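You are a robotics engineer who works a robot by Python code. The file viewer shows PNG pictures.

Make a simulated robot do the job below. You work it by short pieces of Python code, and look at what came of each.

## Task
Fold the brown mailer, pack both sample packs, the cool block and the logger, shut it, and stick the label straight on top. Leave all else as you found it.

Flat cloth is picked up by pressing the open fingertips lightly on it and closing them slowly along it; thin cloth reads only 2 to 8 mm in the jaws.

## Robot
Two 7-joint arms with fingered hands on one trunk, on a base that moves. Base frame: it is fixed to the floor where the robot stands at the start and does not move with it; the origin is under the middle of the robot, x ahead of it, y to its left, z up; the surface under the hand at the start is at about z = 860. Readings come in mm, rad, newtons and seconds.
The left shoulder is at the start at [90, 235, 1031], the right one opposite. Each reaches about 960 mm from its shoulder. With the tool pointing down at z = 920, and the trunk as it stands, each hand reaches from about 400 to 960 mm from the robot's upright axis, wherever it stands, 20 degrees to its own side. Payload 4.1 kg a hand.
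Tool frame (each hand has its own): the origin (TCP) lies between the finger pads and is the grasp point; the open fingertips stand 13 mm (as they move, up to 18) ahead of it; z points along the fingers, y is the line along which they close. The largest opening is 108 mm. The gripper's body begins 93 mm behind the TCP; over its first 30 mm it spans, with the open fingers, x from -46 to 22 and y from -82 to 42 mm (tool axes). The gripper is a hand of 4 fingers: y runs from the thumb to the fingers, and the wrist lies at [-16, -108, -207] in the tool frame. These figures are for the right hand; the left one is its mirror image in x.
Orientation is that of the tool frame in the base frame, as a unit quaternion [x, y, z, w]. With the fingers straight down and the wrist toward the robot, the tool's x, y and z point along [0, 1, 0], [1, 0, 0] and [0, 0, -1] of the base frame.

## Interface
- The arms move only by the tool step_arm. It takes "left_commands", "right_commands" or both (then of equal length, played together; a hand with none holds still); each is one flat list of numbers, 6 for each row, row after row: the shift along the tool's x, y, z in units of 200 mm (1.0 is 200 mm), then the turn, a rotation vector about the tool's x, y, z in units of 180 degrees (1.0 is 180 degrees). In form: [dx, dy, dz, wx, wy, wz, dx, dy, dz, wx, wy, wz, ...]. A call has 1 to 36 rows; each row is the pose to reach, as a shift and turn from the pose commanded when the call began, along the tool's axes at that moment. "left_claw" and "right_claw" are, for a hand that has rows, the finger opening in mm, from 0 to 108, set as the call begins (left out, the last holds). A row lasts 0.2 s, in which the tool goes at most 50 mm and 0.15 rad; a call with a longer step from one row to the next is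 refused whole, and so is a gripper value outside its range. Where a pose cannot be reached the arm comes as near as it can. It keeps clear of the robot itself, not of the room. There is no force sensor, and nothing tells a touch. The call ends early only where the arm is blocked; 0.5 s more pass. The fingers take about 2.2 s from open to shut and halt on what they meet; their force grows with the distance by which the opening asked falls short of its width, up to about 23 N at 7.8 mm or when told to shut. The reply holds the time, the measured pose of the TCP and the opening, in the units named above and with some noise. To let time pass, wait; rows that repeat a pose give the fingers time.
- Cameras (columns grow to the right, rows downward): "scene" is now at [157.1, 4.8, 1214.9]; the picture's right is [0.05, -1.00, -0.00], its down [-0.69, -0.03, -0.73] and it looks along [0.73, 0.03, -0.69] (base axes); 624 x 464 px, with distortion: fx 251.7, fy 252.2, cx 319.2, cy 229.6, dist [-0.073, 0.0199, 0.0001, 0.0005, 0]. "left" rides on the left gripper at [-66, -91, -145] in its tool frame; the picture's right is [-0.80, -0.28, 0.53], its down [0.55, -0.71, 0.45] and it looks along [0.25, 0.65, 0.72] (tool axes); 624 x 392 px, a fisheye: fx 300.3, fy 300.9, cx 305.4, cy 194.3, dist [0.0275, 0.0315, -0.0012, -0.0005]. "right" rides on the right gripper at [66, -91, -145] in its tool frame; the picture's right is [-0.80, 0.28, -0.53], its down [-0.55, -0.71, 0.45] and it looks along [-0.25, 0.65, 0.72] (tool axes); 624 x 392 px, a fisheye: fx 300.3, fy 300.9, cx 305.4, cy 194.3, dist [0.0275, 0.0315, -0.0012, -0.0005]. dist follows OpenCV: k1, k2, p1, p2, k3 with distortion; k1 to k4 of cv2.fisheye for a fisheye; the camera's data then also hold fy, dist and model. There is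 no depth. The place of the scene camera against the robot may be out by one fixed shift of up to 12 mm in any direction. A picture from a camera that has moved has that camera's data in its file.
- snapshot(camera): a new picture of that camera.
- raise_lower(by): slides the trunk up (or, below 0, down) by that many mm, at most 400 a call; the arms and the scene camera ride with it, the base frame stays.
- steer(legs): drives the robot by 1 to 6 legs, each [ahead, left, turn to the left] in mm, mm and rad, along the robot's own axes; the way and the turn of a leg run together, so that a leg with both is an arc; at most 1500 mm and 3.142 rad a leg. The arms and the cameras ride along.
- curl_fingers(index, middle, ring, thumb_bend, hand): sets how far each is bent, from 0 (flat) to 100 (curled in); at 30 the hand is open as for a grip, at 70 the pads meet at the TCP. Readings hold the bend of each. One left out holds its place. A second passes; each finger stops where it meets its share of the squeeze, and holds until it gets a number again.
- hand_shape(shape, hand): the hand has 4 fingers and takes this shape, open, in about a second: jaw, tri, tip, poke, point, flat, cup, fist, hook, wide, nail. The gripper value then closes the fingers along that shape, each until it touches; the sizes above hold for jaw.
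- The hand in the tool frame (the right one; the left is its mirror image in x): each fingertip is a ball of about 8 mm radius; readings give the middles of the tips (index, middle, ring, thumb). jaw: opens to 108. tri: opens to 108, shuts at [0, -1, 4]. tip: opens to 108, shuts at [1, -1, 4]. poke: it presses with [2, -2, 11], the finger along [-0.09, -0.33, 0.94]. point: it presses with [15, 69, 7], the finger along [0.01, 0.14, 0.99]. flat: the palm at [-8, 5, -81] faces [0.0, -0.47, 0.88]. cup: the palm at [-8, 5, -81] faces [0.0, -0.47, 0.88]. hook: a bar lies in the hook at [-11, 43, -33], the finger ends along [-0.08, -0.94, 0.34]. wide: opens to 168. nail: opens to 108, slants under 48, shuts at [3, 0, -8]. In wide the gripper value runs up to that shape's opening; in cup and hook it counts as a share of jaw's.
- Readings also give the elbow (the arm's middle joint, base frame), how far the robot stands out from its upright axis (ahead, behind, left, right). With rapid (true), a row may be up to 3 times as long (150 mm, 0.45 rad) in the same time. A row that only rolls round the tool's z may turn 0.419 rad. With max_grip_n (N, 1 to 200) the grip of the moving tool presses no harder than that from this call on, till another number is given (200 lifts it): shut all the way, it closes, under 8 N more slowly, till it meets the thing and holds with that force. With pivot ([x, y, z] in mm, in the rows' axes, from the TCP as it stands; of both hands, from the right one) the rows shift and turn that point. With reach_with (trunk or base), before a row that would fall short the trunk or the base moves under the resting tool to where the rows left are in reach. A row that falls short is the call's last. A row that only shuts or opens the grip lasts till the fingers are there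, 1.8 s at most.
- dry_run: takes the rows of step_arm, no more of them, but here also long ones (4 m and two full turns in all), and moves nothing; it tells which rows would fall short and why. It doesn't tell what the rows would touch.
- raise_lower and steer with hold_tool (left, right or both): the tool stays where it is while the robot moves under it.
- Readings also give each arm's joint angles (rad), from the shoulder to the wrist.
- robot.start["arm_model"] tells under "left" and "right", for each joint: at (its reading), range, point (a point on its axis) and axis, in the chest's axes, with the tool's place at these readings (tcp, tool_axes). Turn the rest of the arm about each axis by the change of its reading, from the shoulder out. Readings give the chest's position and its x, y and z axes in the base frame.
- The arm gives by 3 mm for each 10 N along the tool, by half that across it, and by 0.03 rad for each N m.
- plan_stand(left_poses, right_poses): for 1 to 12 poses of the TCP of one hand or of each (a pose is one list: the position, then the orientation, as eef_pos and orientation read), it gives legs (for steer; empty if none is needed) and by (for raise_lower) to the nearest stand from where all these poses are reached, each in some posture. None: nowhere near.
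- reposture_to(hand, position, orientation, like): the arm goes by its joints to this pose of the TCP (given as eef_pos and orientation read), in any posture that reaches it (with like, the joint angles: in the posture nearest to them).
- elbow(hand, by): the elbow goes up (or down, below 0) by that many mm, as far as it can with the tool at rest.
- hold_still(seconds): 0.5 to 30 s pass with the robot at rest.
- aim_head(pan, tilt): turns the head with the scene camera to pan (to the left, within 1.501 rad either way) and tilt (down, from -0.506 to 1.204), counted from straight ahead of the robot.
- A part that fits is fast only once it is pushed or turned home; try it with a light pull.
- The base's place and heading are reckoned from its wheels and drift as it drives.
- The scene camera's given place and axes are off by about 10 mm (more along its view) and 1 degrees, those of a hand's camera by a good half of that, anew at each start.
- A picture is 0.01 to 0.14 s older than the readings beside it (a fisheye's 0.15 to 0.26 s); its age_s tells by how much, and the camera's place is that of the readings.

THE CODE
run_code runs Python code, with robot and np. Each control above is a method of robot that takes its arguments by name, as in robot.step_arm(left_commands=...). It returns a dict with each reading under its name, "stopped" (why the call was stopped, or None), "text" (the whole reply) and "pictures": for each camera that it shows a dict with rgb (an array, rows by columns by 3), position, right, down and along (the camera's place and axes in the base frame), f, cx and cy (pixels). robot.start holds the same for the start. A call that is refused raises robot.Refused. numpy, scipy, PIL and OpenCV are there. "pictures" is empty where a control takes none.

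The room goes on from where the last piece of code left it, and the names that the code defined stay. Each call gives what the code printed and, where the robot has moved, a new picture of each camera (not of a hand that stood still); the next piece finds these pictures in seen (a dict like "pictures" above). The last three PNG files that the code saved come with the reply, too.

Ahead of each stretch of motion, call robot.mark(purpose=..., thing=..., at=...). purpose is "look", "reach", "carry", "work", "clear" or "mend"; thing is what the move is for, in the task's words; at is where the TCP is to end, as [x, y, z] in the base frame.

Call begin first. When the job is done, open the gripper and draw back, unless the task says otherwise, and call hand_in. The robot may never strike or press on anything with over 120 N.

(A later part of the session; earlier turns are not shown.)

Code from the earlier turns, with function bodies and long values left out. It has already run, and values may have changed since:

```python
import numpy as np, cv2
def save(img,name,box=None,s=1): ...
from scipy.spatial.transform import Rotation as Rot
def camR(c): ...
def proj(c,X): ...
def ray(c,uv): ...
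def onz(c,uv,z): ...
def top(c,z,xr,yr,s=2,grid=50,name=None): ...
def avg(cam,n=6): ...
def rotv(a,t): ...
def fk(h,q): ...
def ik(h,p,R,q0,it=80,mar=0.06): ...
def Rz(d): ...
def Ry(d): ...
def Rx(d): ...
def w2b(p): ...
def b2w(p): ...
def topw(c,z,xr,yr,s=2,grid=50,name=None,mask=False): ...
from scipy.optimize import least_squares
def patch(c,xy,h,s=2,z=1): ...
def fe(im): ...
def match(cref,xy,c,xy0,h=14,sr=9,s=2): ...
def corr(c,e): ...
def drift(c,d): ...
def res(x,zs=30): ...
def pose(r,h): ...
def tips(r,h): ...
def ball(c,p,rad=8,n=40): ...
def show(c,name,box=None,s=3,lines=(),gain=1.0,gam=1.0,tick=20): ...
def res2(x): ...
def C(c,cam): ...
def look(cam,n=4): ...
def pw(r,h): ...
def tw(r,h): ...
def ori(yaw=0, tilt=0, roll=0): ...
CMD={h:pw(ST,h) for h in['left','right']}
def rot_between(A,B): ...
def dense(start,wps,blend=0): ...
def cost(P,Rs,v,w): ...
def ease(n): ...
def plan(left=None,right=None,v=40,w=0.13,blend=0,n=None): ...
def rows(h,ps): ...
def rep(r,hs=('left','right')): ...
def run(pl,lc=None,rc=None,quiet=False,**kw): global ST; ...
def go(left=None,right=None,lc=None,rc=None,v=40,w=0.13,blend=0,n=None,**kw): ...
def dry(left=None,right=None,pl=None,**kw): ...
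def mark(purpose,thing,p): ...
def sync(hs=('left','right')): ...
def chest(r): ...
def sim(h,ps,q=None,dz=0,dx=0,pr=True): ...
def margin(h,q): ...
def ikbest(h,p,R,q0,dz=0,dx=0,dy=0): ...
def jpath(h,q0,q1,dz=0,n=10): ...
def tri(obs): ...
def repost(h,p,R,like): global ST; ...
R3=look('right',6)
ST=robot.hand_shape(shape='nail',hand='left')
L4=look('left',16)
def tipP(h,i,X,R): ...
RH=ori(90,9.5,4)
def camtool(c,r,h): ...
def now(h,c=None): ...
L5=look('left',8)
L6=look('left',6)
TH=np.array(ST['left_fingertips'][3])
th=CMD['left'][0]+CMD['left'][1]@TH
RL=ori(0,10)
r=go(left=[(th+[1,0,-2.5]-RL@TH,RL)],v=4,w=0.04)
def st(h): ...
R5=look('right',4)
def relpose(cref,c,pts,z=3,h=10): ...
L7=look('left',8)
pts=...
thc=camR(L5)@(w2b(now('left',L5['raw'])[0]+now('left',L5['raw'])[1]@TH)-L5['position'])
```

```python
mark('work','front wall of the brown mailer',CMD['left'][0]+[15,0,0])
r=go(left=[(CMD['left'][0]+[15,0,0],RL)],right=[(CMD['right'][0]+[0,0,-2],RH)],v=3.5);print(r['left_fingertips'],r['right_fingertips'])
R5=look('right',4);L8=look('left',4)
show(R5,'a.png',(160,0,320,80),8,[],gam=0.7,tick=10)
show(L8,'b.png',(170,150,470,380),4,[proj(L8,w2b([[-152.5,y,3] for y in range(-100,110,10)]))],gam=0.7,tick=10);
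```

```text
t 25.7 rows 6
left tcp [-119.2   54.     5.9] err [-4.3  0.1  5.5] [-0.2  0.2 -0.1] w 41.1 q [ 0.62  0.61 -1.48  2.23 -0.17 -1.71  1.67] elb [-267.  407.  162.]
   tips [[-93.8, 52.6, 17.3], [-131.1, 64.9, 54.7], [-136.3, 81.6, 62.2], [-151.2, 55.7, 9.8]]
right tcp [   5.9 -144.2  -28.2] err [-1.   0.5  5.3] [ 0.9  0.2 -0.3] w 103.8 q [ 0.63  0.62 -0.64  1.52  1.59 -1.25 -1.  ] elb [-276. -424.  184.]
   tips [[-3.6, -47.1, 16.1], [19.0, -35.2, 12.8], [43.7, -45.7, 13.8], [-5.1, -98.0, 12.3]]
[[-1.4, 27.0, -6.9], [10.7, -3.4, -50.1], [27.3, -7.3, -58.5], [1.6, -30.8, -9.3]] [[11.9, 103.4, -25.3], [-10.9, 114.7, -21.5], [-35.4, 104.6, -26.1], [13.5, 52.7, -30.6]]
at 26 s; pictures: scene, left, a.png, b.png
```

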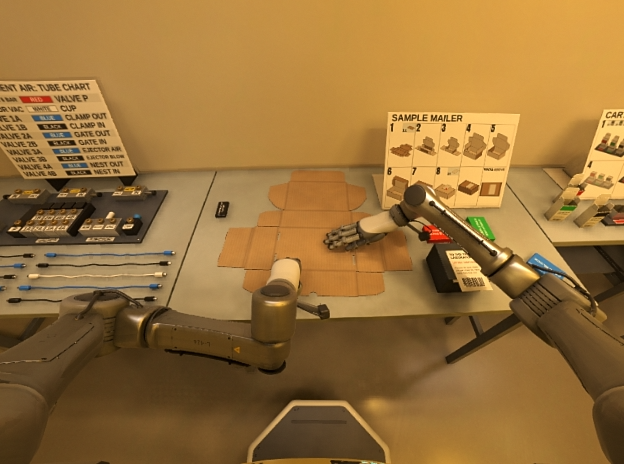

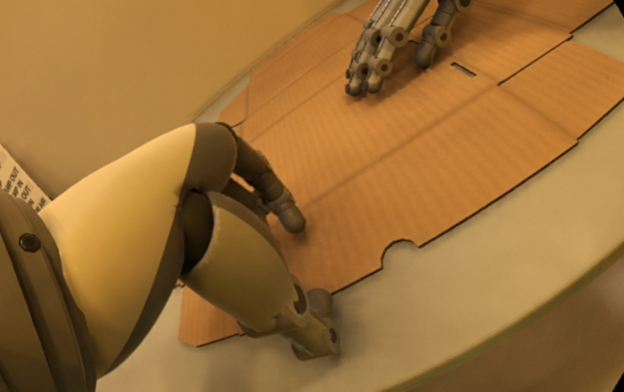

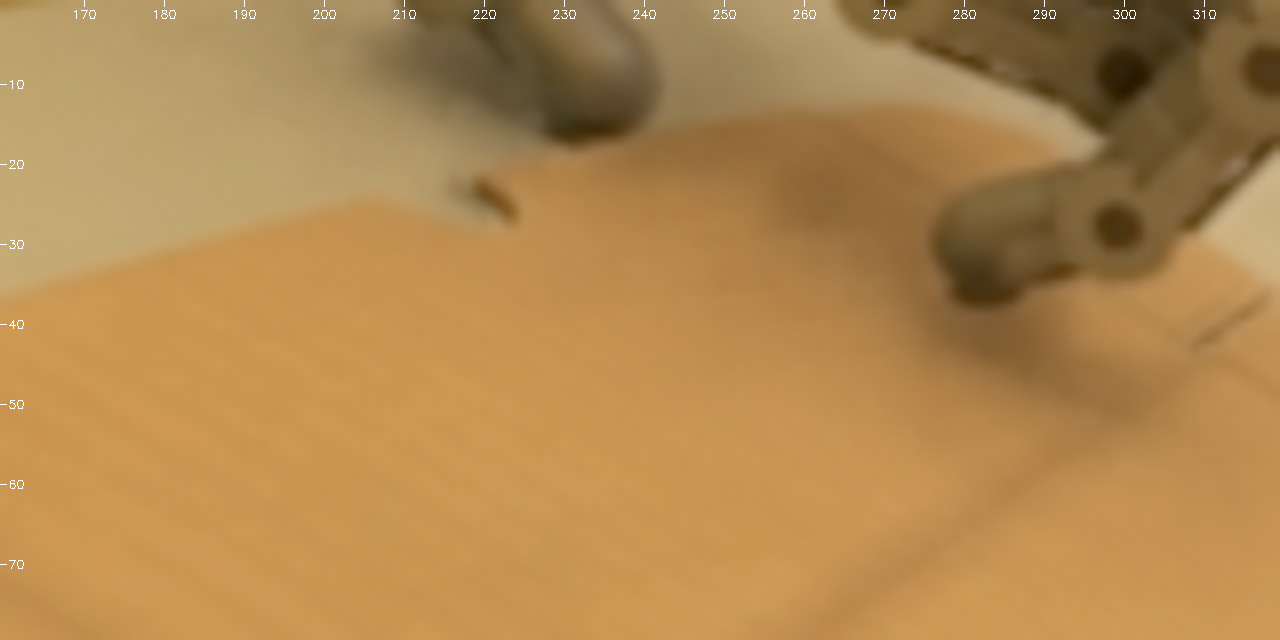

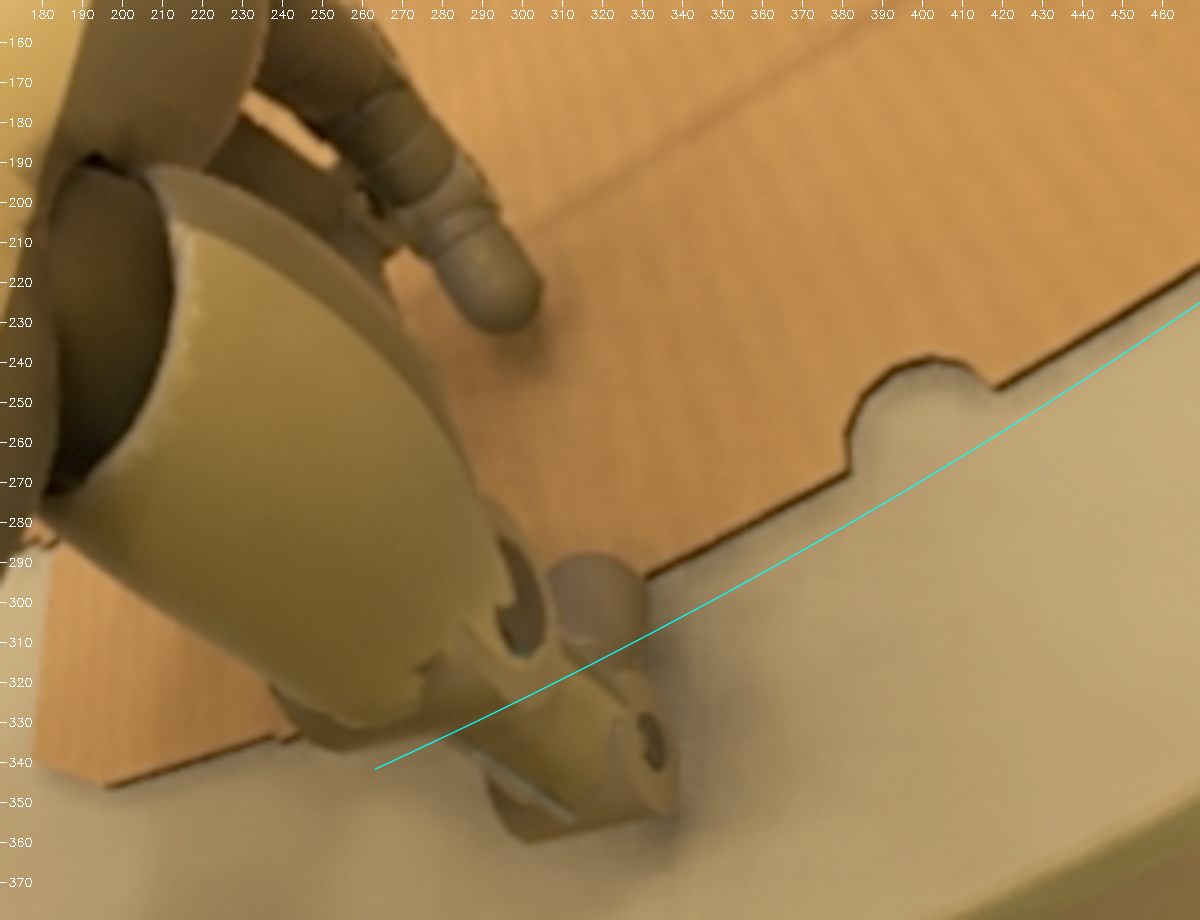

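```python
p=CMD['left'][0]
mark('work','front wall of the brown mailer',p+[4,0,20])
r=go(left=[(p+[0.5,0,6],RL),(p+[2,0,13],RL),(p+[4,0,20],RL)],v=4);print(r['left_fingertips'],r['right_fingertips'])
R5=look('right',4);L8=look('left',4)
show(R5,'a.png',(100,0,320,130),6,[],gam=0.7,tick=10)
show(L8,'b.png',(170,150,470,380),4,[proj(L8,w2b([[-152.5,y,3] for y in range(-100,110,10)]))],gam=0.7,tick=10);
```

```text
t 27.7 rows 7
left tcp [-111.6   55.6   22.4] err [-0.7  1.7  2. ] [-0.2 -0.2 -0.1] w 38.1 q [ 0.64  0.62 -1.46  2.26 -0.14 -1.75  1.66] elb [-261.  408.  164.]
   tips [[-86.3, 54.2, 34.0], [-123.8, 66.5, 71.1], [-129.1, 83.2, 78.6], [-140.1, 56.7, 26.5]]
[[-1.4, 27.0, -6.9], [10.7, -3.4, -50.1], [27.3, -7.3, -58.5], [1.0, -27.3, -9.1]] [[11.9, 103.4, -25.3], [-10.9, 114.7, -21.5], [-35.4, 104.6, -26.1], [14.8, 54.4, -32.3]]
at 28 s; pictures: scene, left, a.png, b.png
```

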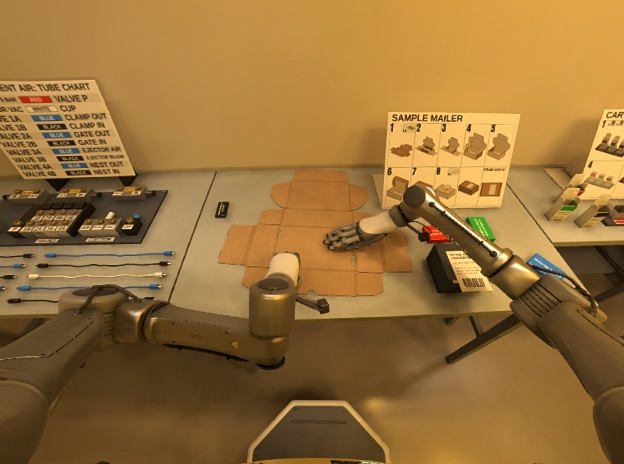

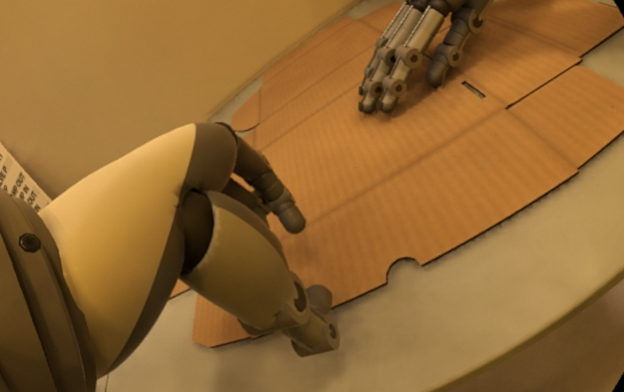

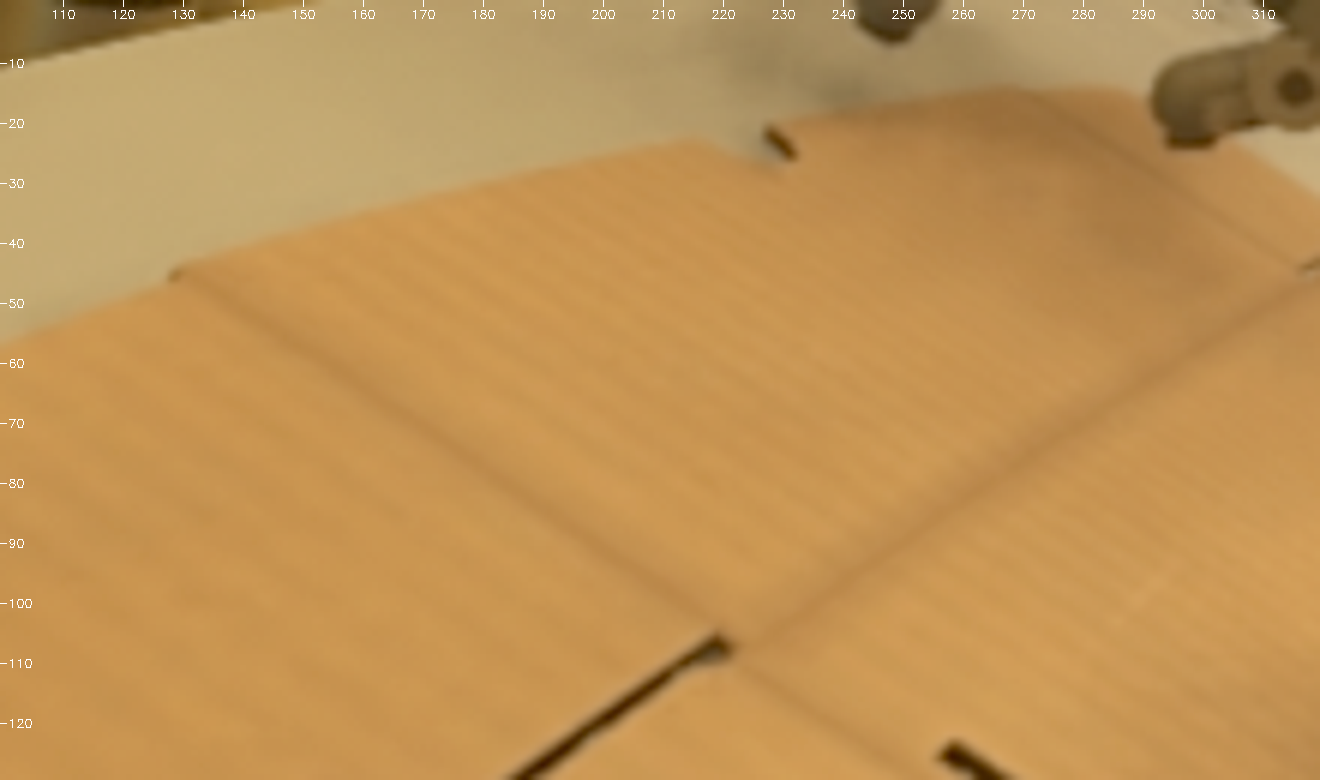

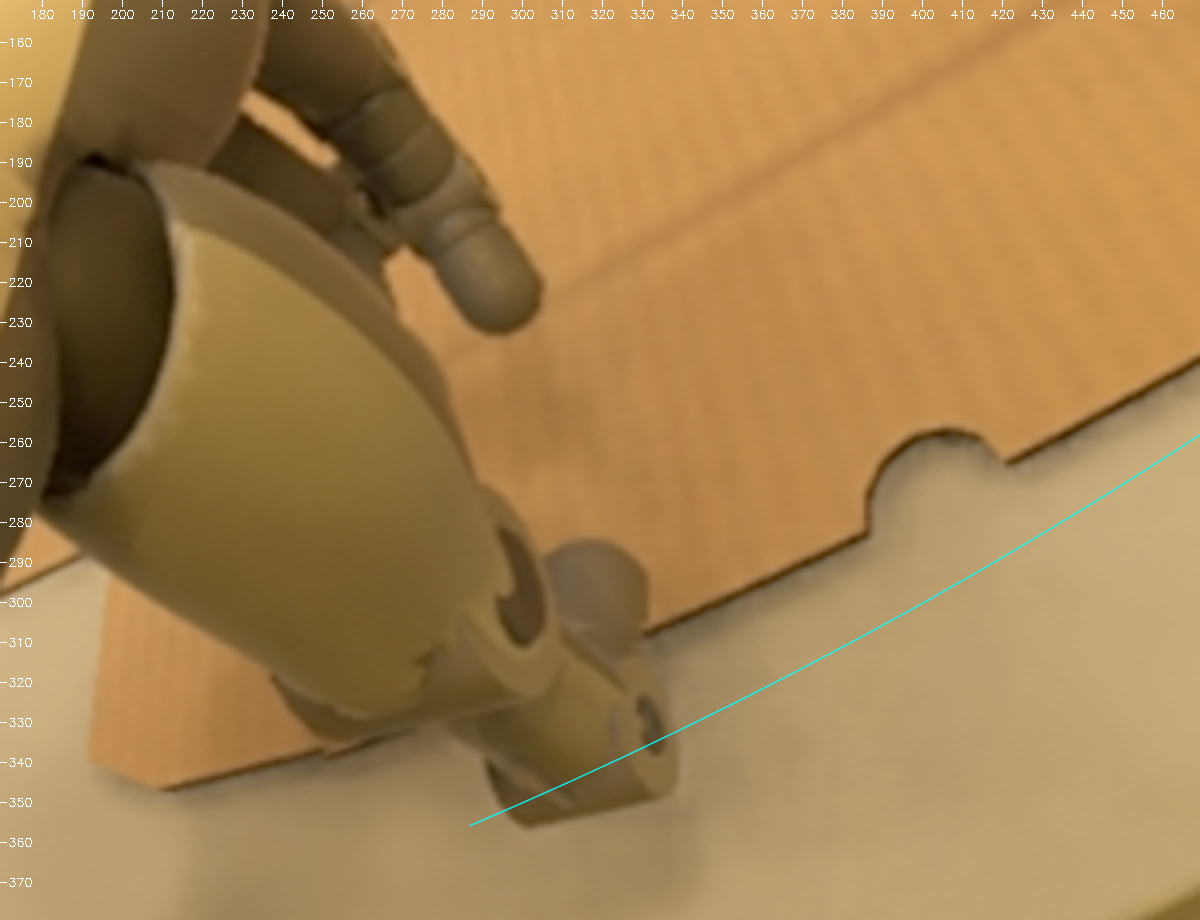

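```python
BW,BL,EY,HF,HB,HS,SS,HI,LL,LY,TK=77,118,114.7,75.5,77,75.5,6.3,72,149,107,67
def rect(x0,x1,y0,y1): return [(x0,y0),(x1,y0),(x1,y1),(x0,y1)]
PAN={'base':(None,None,None,rect(-BW,BW,-BL,BL))}
nt=[(-BW-HF+10.5*np.sin(t),10.5*np.cos(t)) for t in np.linspace(0,np.pi,7)]
PAN['F']=('base',(-BW,0),(0,1),[(-BW,-EY),(-BW,EY),(-BW-HF,EY)]+nt+[(-BW-HF,-EY)])
PAN['B']=('base',(BW,0),(0,-1),rect(BW,BW+HB,-EY,EY))
XL=BW+HB
PAN['L']=('B',(XL,0),(0,-1),rect(XL,XL+LL,-LY,LY))
PAN['T']=('L',(XL+LL,0),(0,-1),[(XL+LL,-103),(XL+LL,103),(XL+LL+TK-14,101),(XL+LL+TK-4,97),(XL+LL+TK,87),(XL+LL+TK,-87),(XL+LL+TK-4,-97),(XL+LL+TK-14,-101)])
for s,n in((1,'l'),(-1,'r')):
    PAN['EF'+n]=('F',(0,s*EY),(s,0),[(-80.5,s*EY),(-81,s*182),(-85,s*186),(-135,s*186),(-148,s*161),(-151,s*EY)])
    PAN['EB'+n]=('B',(0,s*EY),(s,0),[(80.5,s*EY),(81,s*182),(85,s*186),(135,s*186),(149,s*161),(151,s*EY)])
    PAN['S'+n]=('base',(0,s*BL),(s,0),rect(-79.5,79.5,s*BL,s*(BL+HS)))
    PAN['P'+n]=('S'+n,(0,s*(BL+HS)),(s,0),rect(-75.5,75.5,s*(BL+HS),s*(BL+HS+SS)))
    y0=BL+HS+SS;y1=y0+HI
    PAN['I'+n]=('P'+n,(0,s*y0),(s,0),[(-75.5,s*y0),(75.5,s*y0),(72,s*y1),(54,s*y1),(54,s*(y1+2.5)),(29,s*(y1+2.5)),(29,s*y1),(-29,s*y1),(-29,s*(y1+2.5)),(-54,s*(y1+2.5)),(-54,s*y1),(-72,s*y1)])
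    PAN['W'+n]=('L',(0,s*LY),(s,0),[(XL+3,s*LY),(XL+7,s*121),(XL+18,s*138),(XL+38,s*155),(XL+64,s*172),(XL+118,s*172),(XL+141,s*LY)])
B={k:0. for k in PAN if k!='base'};B.update(x=0.,y=0.,a=0.,z=2.0)
def ptf(B,k):
    par,o,ax,_=PAN[k]
    if par is None: return Rz(B['a'])@Ry(B.get('pitch',0))@Rx(B.get('roll',0)),np.array([B['x'],B['y'],B['z']])
    R,t=ptf(B,par);o=np.array([*o,0.]);Ri=rotv([*ax,0],np.radians(B[k]));return R@Ri,t+R@(o-Ri@o)
def bp(B,k,xy,off=0):
    R,t=ptf(B,k);xy=np.array(xy,float);return np.concatenate([xy,np.full(xy.shape[:-1]+(1,),off)],-1)@R.T+t
def densify(P,n=8):
    P=np.array(list(P)+[P[0]],float);return np.concatenate([np.linspace(a,b,n) for a,b in zip(P[:-1],P[1:])])
def wire(c,B,ks=None):
    L=[proj(c,w2b(bp(B,k,densify(PAN[k][3])))) for k in (ks or PAN)]
    if not ks or 'base' in ks:
        for sx in(1,-1):
            for sy in(1,-1): L.append(proj(c,w2b(bp(B,'base',densify(rect(sx*25.5,sx*57.5,sy*109.7,sy*113.7),2)))))
    return L
def fitB(B,free,ob,pr=True,prior=None):
    def f(v):
        b=dict(B);b.update(zip(free,v))
        return np.concatenate([proj(c,w2b(bp(b,k,xy,0.5)))[0]-uv for c,k,xy,uv in ob]+[(v-np.array([B[k] for k in free]))/(prior or 100)])
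    s=least_squares(f,np.array([B[k] for k in free],float),loss='soft_l1');b=dict(B);b.update(zip(free,[float(a) for a in s.x]))
    if pr: print({k:round(b[k],1) for k in free},'res',s.fun[:2*len(ob)].round(1))
    return b
show(L8,'a.png',(330,0,624,300),4,[],gam=0.8,tick=10);show(R5,'b.png',(20,0,330,230),4,[],gam=0.8,tick=10);
```

```text
at 28 s; pictures: a.png, b.png
```

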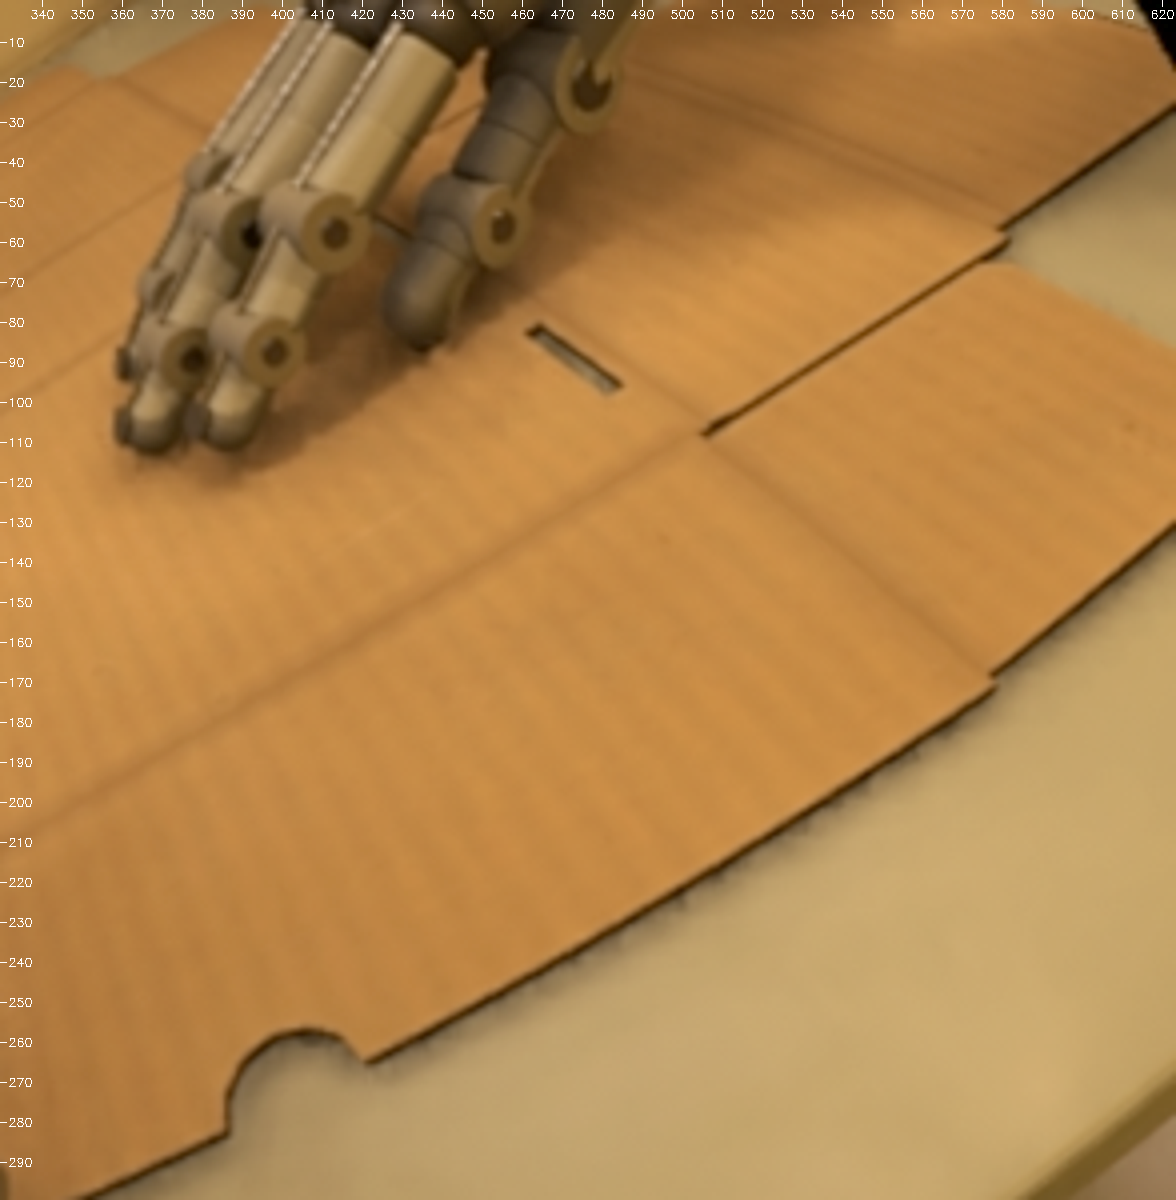

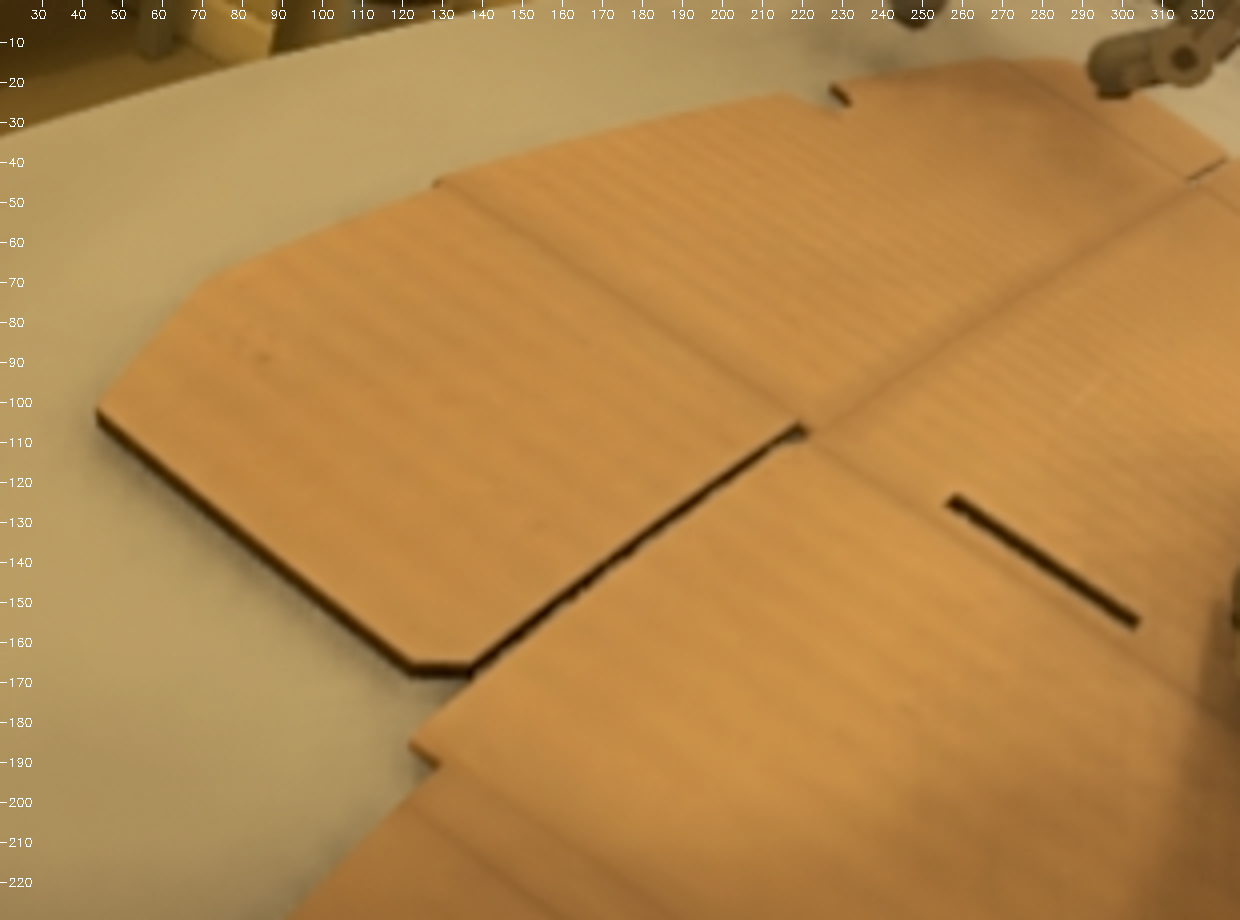

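```python
ob=[(L8,'base',(-25.5,-111.7),(462.5,81)),(L8,'base',(-57.5,-111.7),(483,96.5)),(L8,'Sr',(-79.5,-193.5),(581.5,58.5)),(L8,'F',(-152.5,-114.7),(578,170.5)),(L8,'F',(-152.5,-10.5),(420.7,264.5)),(L8,'F',(-152.5,10.5),(386.3,282)),
(R5,'base',(-57.5,-111.7),(257,124)),(R5,'base',(-25.5,-111.7),(303.5,155.5)),(R5,'Sr',(-79.5,-193.5),(121.5,184.5)),(R5,'F',(-152.5,-114.7),(128,44.5)),(R5,'F',(-152.5,10.5),(228,20.5)),(R5,'F',(-152.5,-10.5),(214,22.5)),(R5,'EFr',(-135,-186),(43.7,101.5)),(R5,'EFr',(-148,-161),(70.5,69.5))]
B=fitB(B,['x','y','a','z','F'],ob)
fitB(B,['x','y','a','F'],ob[:6]);fitB(B,['x','y','a','F'],ob[6:])
S5=look('scene',6)
show(R5,'a.png',None,2.4,wire(R5,B),gam=0.8);show(L8,'b.png',None,2.4,wire(L8,B),gam=0.8);show(S5,'c.png',(190,150,440,330),5,wire(S5,B),gam=0.8);
```

```text
{'x': 11.5, 'y': -6.0, 'a': -4.8, 'z': 1.8, 'F': -0.3} res [ 4.3  0.5  5.6  0.9  3.8  1.2  4.   1.   7.8 -0.4  9.7 -1.5  0.8  0.   1.7  0.7  1.4 -2.1  0.8 -0.2 -1.3 -0.1  1.2  0.2  0.7 -0.4  0.6 -0. ]
{'x': 12.1, 'y': -1.9, 'a': -4.7, 'F': 2.2} res [ 0.2  2.6  1.1  3.1 -0.4  3.1 -1.2 -0.1  0.  -0.1  1.7 -1.1]
{'x': 11.2, 'y': -6.4, 'a': -4.8, 'F': -0.3} res [ 0.2  0.1  1.2  0.8  0.3 -1.6  0.  -0.2 -1.8 -0.1  0.7  0.1 -0.5 -0.1 -0.5  0.2]
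at 28 s; pictures: a.png, b.png, c.png
```

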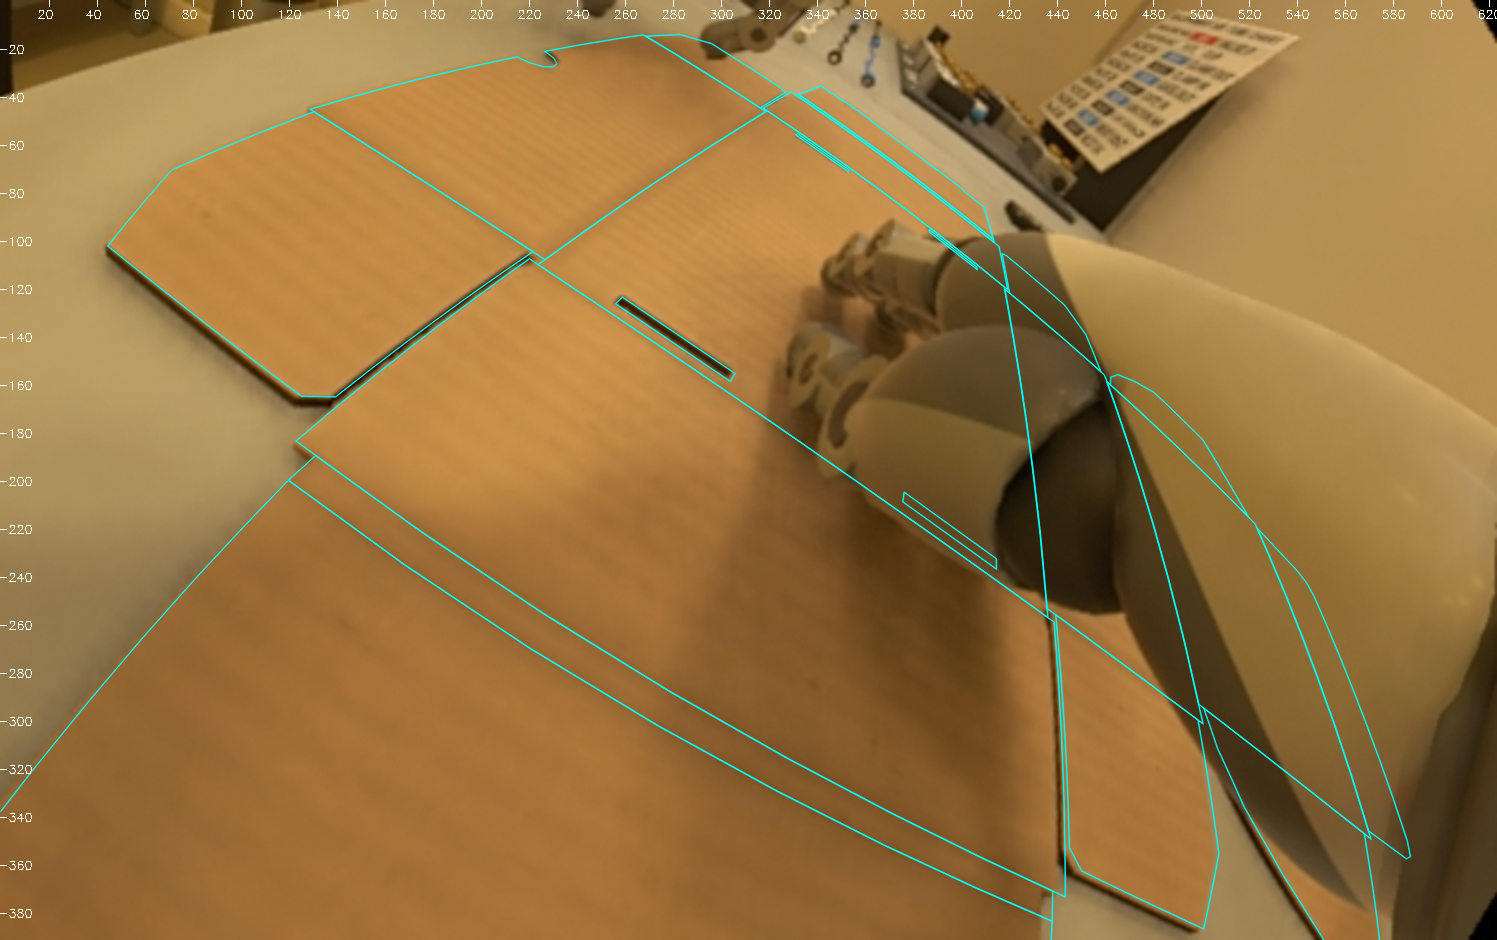

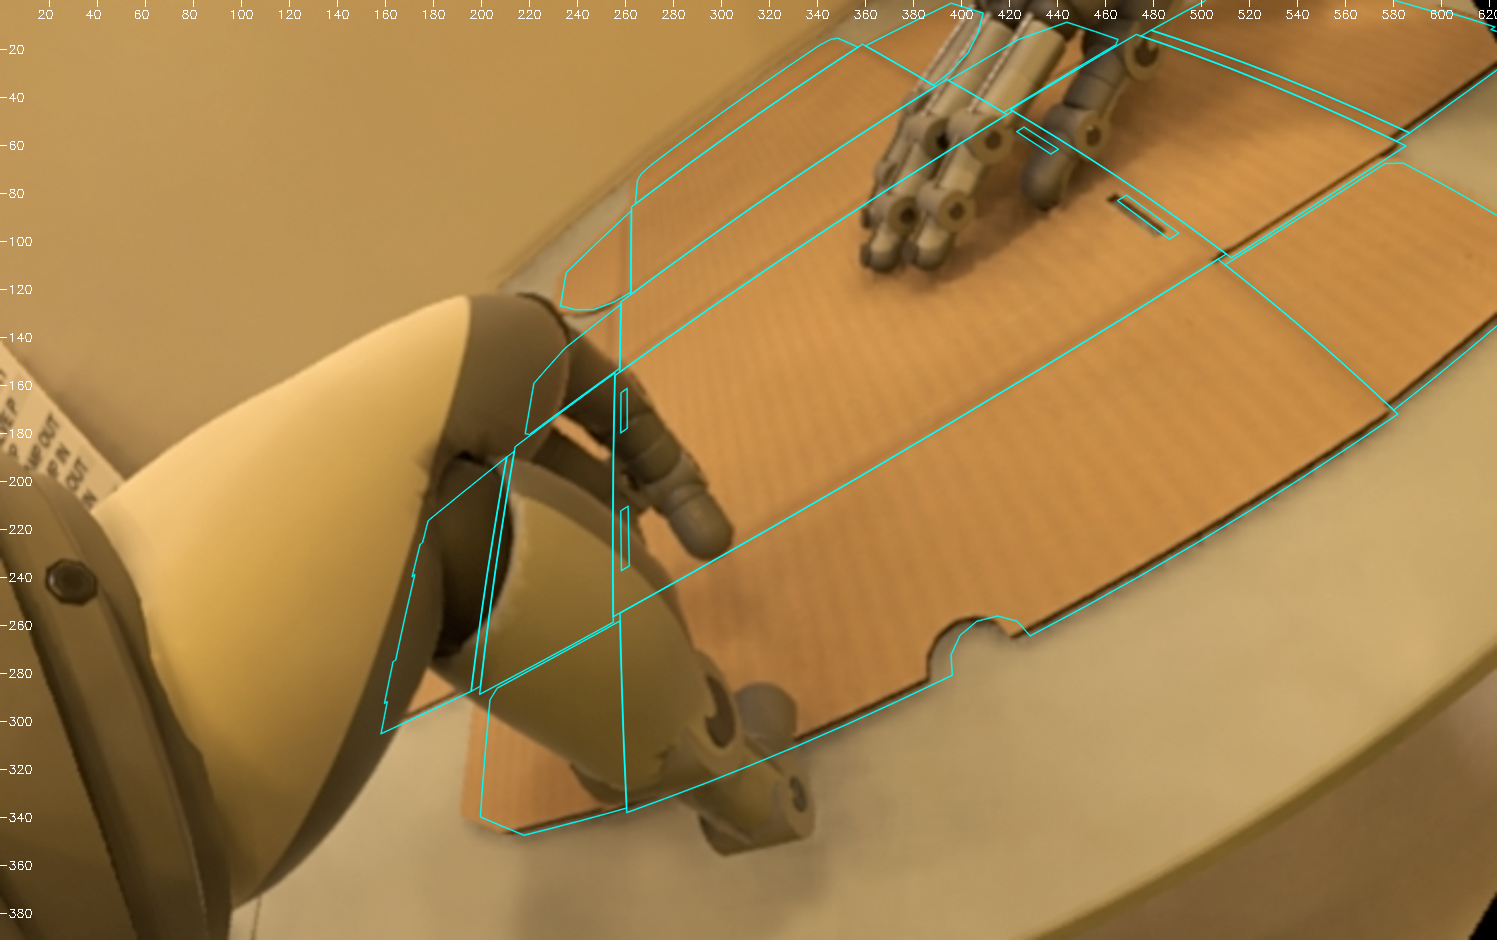

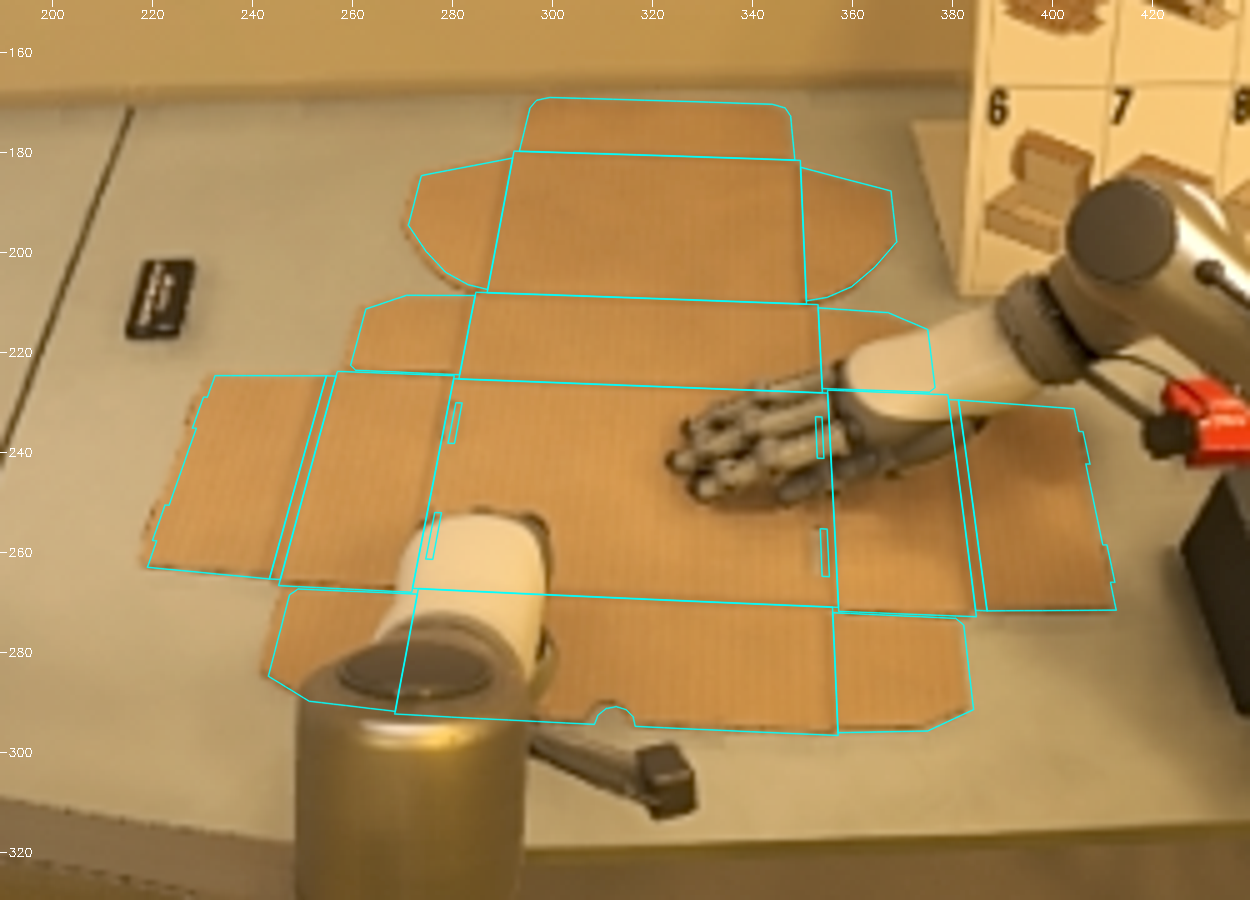

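```python
S5=look('scene',8)
topw(S5,0,(-300,250),(-800,450),1.25,name='a.png')
topw(C(R3['raw'],'right'),0,(-280,-100),(-300,400),2.2,grid=20,name='b.png')
print('bin',b2w(onz(R3,[(110,26),(140,25)],0)),'robot',chest(ST)[0])
show(R3,'c.png',(0,0,312,300),4,gam=0.6);
```

```text
bin [[-1246.85  1047.33  -860.  ]
 [-1135.14  1208.3   -860.  ]] robot [-579.25    6.66  418.6 ]
at 28 s; pictures: a.png, b.png, c.png
```

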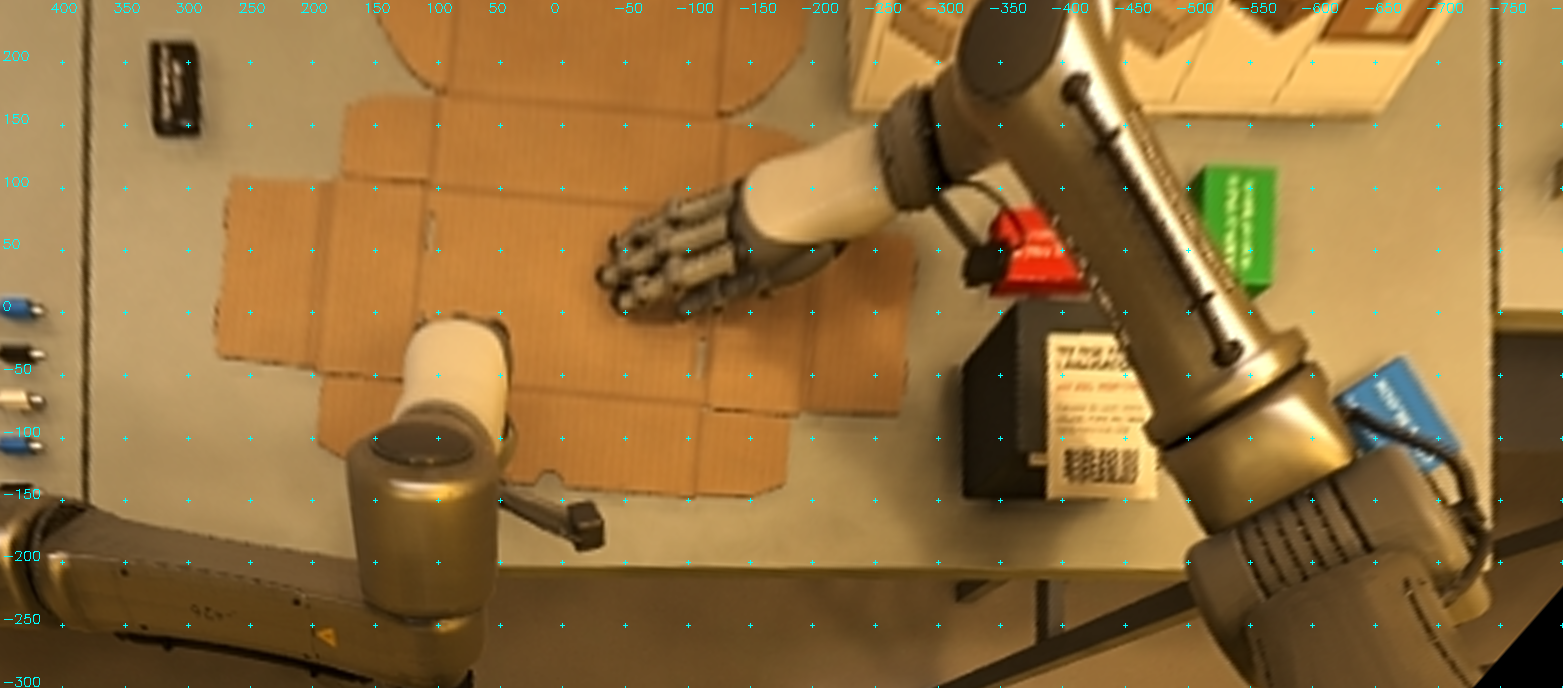

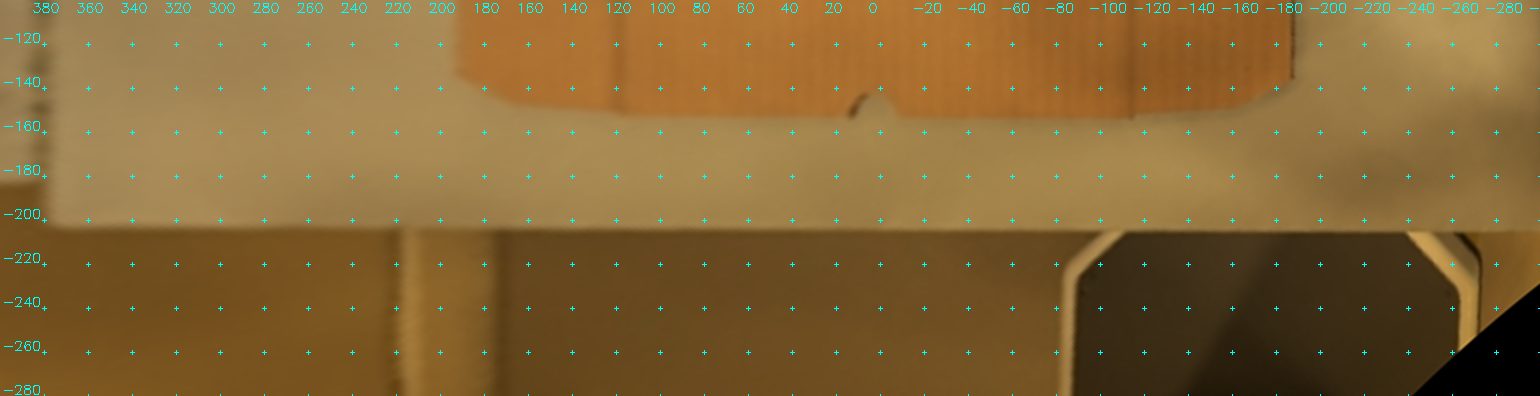

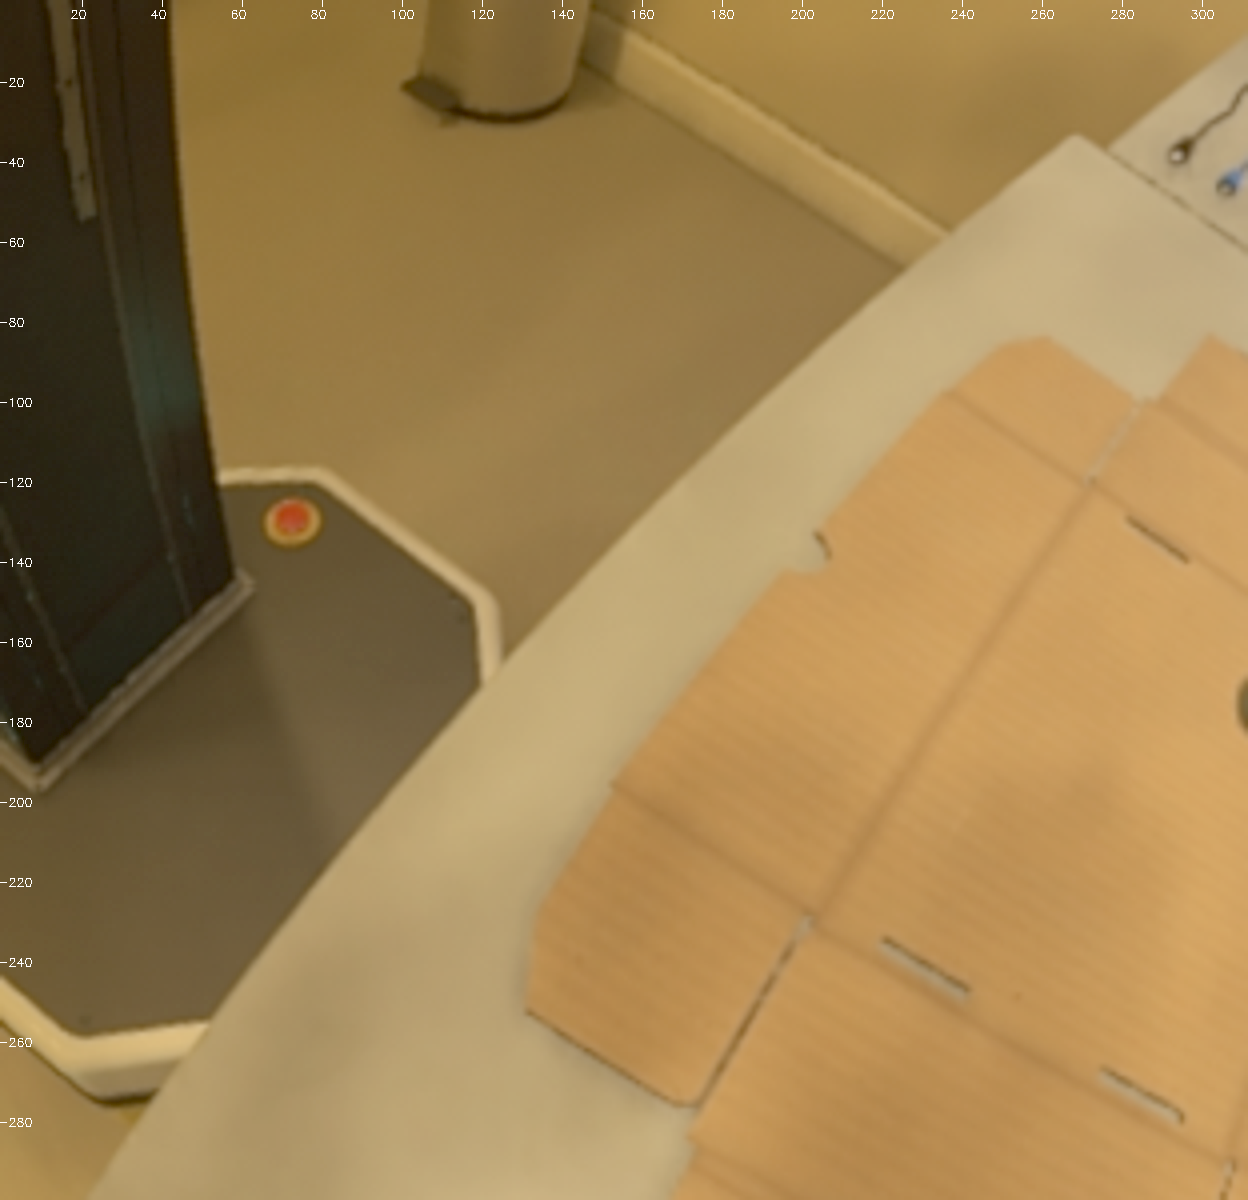

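```python
def drive(legs,**kw):
    global ST
    old=chest(ST);r=robot.steer(legs=legs,**kw);ST=r;new=chest(ST)
    if not kw.get('hold_tool'):
        a=np.degrees(np.arctan2(new[1][1,0],new[1][0,0])-np.arctan2(old[1][1,0],old[1][0,0]));D=Rz(a)
        for h in CMD:
            p=D@(CMD[h][0]-old[0])+new[0];p[2]=CMD[h][0][2];CMD[h]=(p,D@CMD[h][1])
    print(r['stopped'],r['time'],new[0]);rep(r);return r
mark('carry','brown mailer',CMD['right'][0]+[-160,52,0])
r=drive([[-169.5,5.4,0.084]])
S6=look('scene',8);R6=look('right',4);L6=look('left',4)
topw(S6,2,(-350,250),(-500,450),1.5,name='a.png');
```

```text
None 29.8 [-752.62   11.68  418.5 ]
left tcp [-289.7  100.1   22.9] err [0.3 1.8 2.5] [-0.3 -0.  -0.1] w 38.1 q [ 0.64  0.62 -1.46  2.26 -0.14 -1.75  1.66] elb [-468.  436.  166.]
   tips [[-264.3, 100.9, 34.4], [-302.6, 110.0, 71.6], [-309.3, 126.1, 79.1], [-318.2, 98.7, 27.1]]
right tcp [-155.4  -87.8  -32.1] err [0.5 1.8 1.4] [ 0.4 -0.1 -0.1] w 103.8 q [ 0.63  0.62 -0.65  1.53  1.58 -1.24 -1.  ] elb [-417. -394.  183.]
   tips [[-173.6, 8.4, 11.4], [-151.6, 21.7, 7.5], [-127.4, 15.3, 8.9], [-171.9, -41.1, 10.0]]
at 30 s; pictures: scene, right, left, a.png
```

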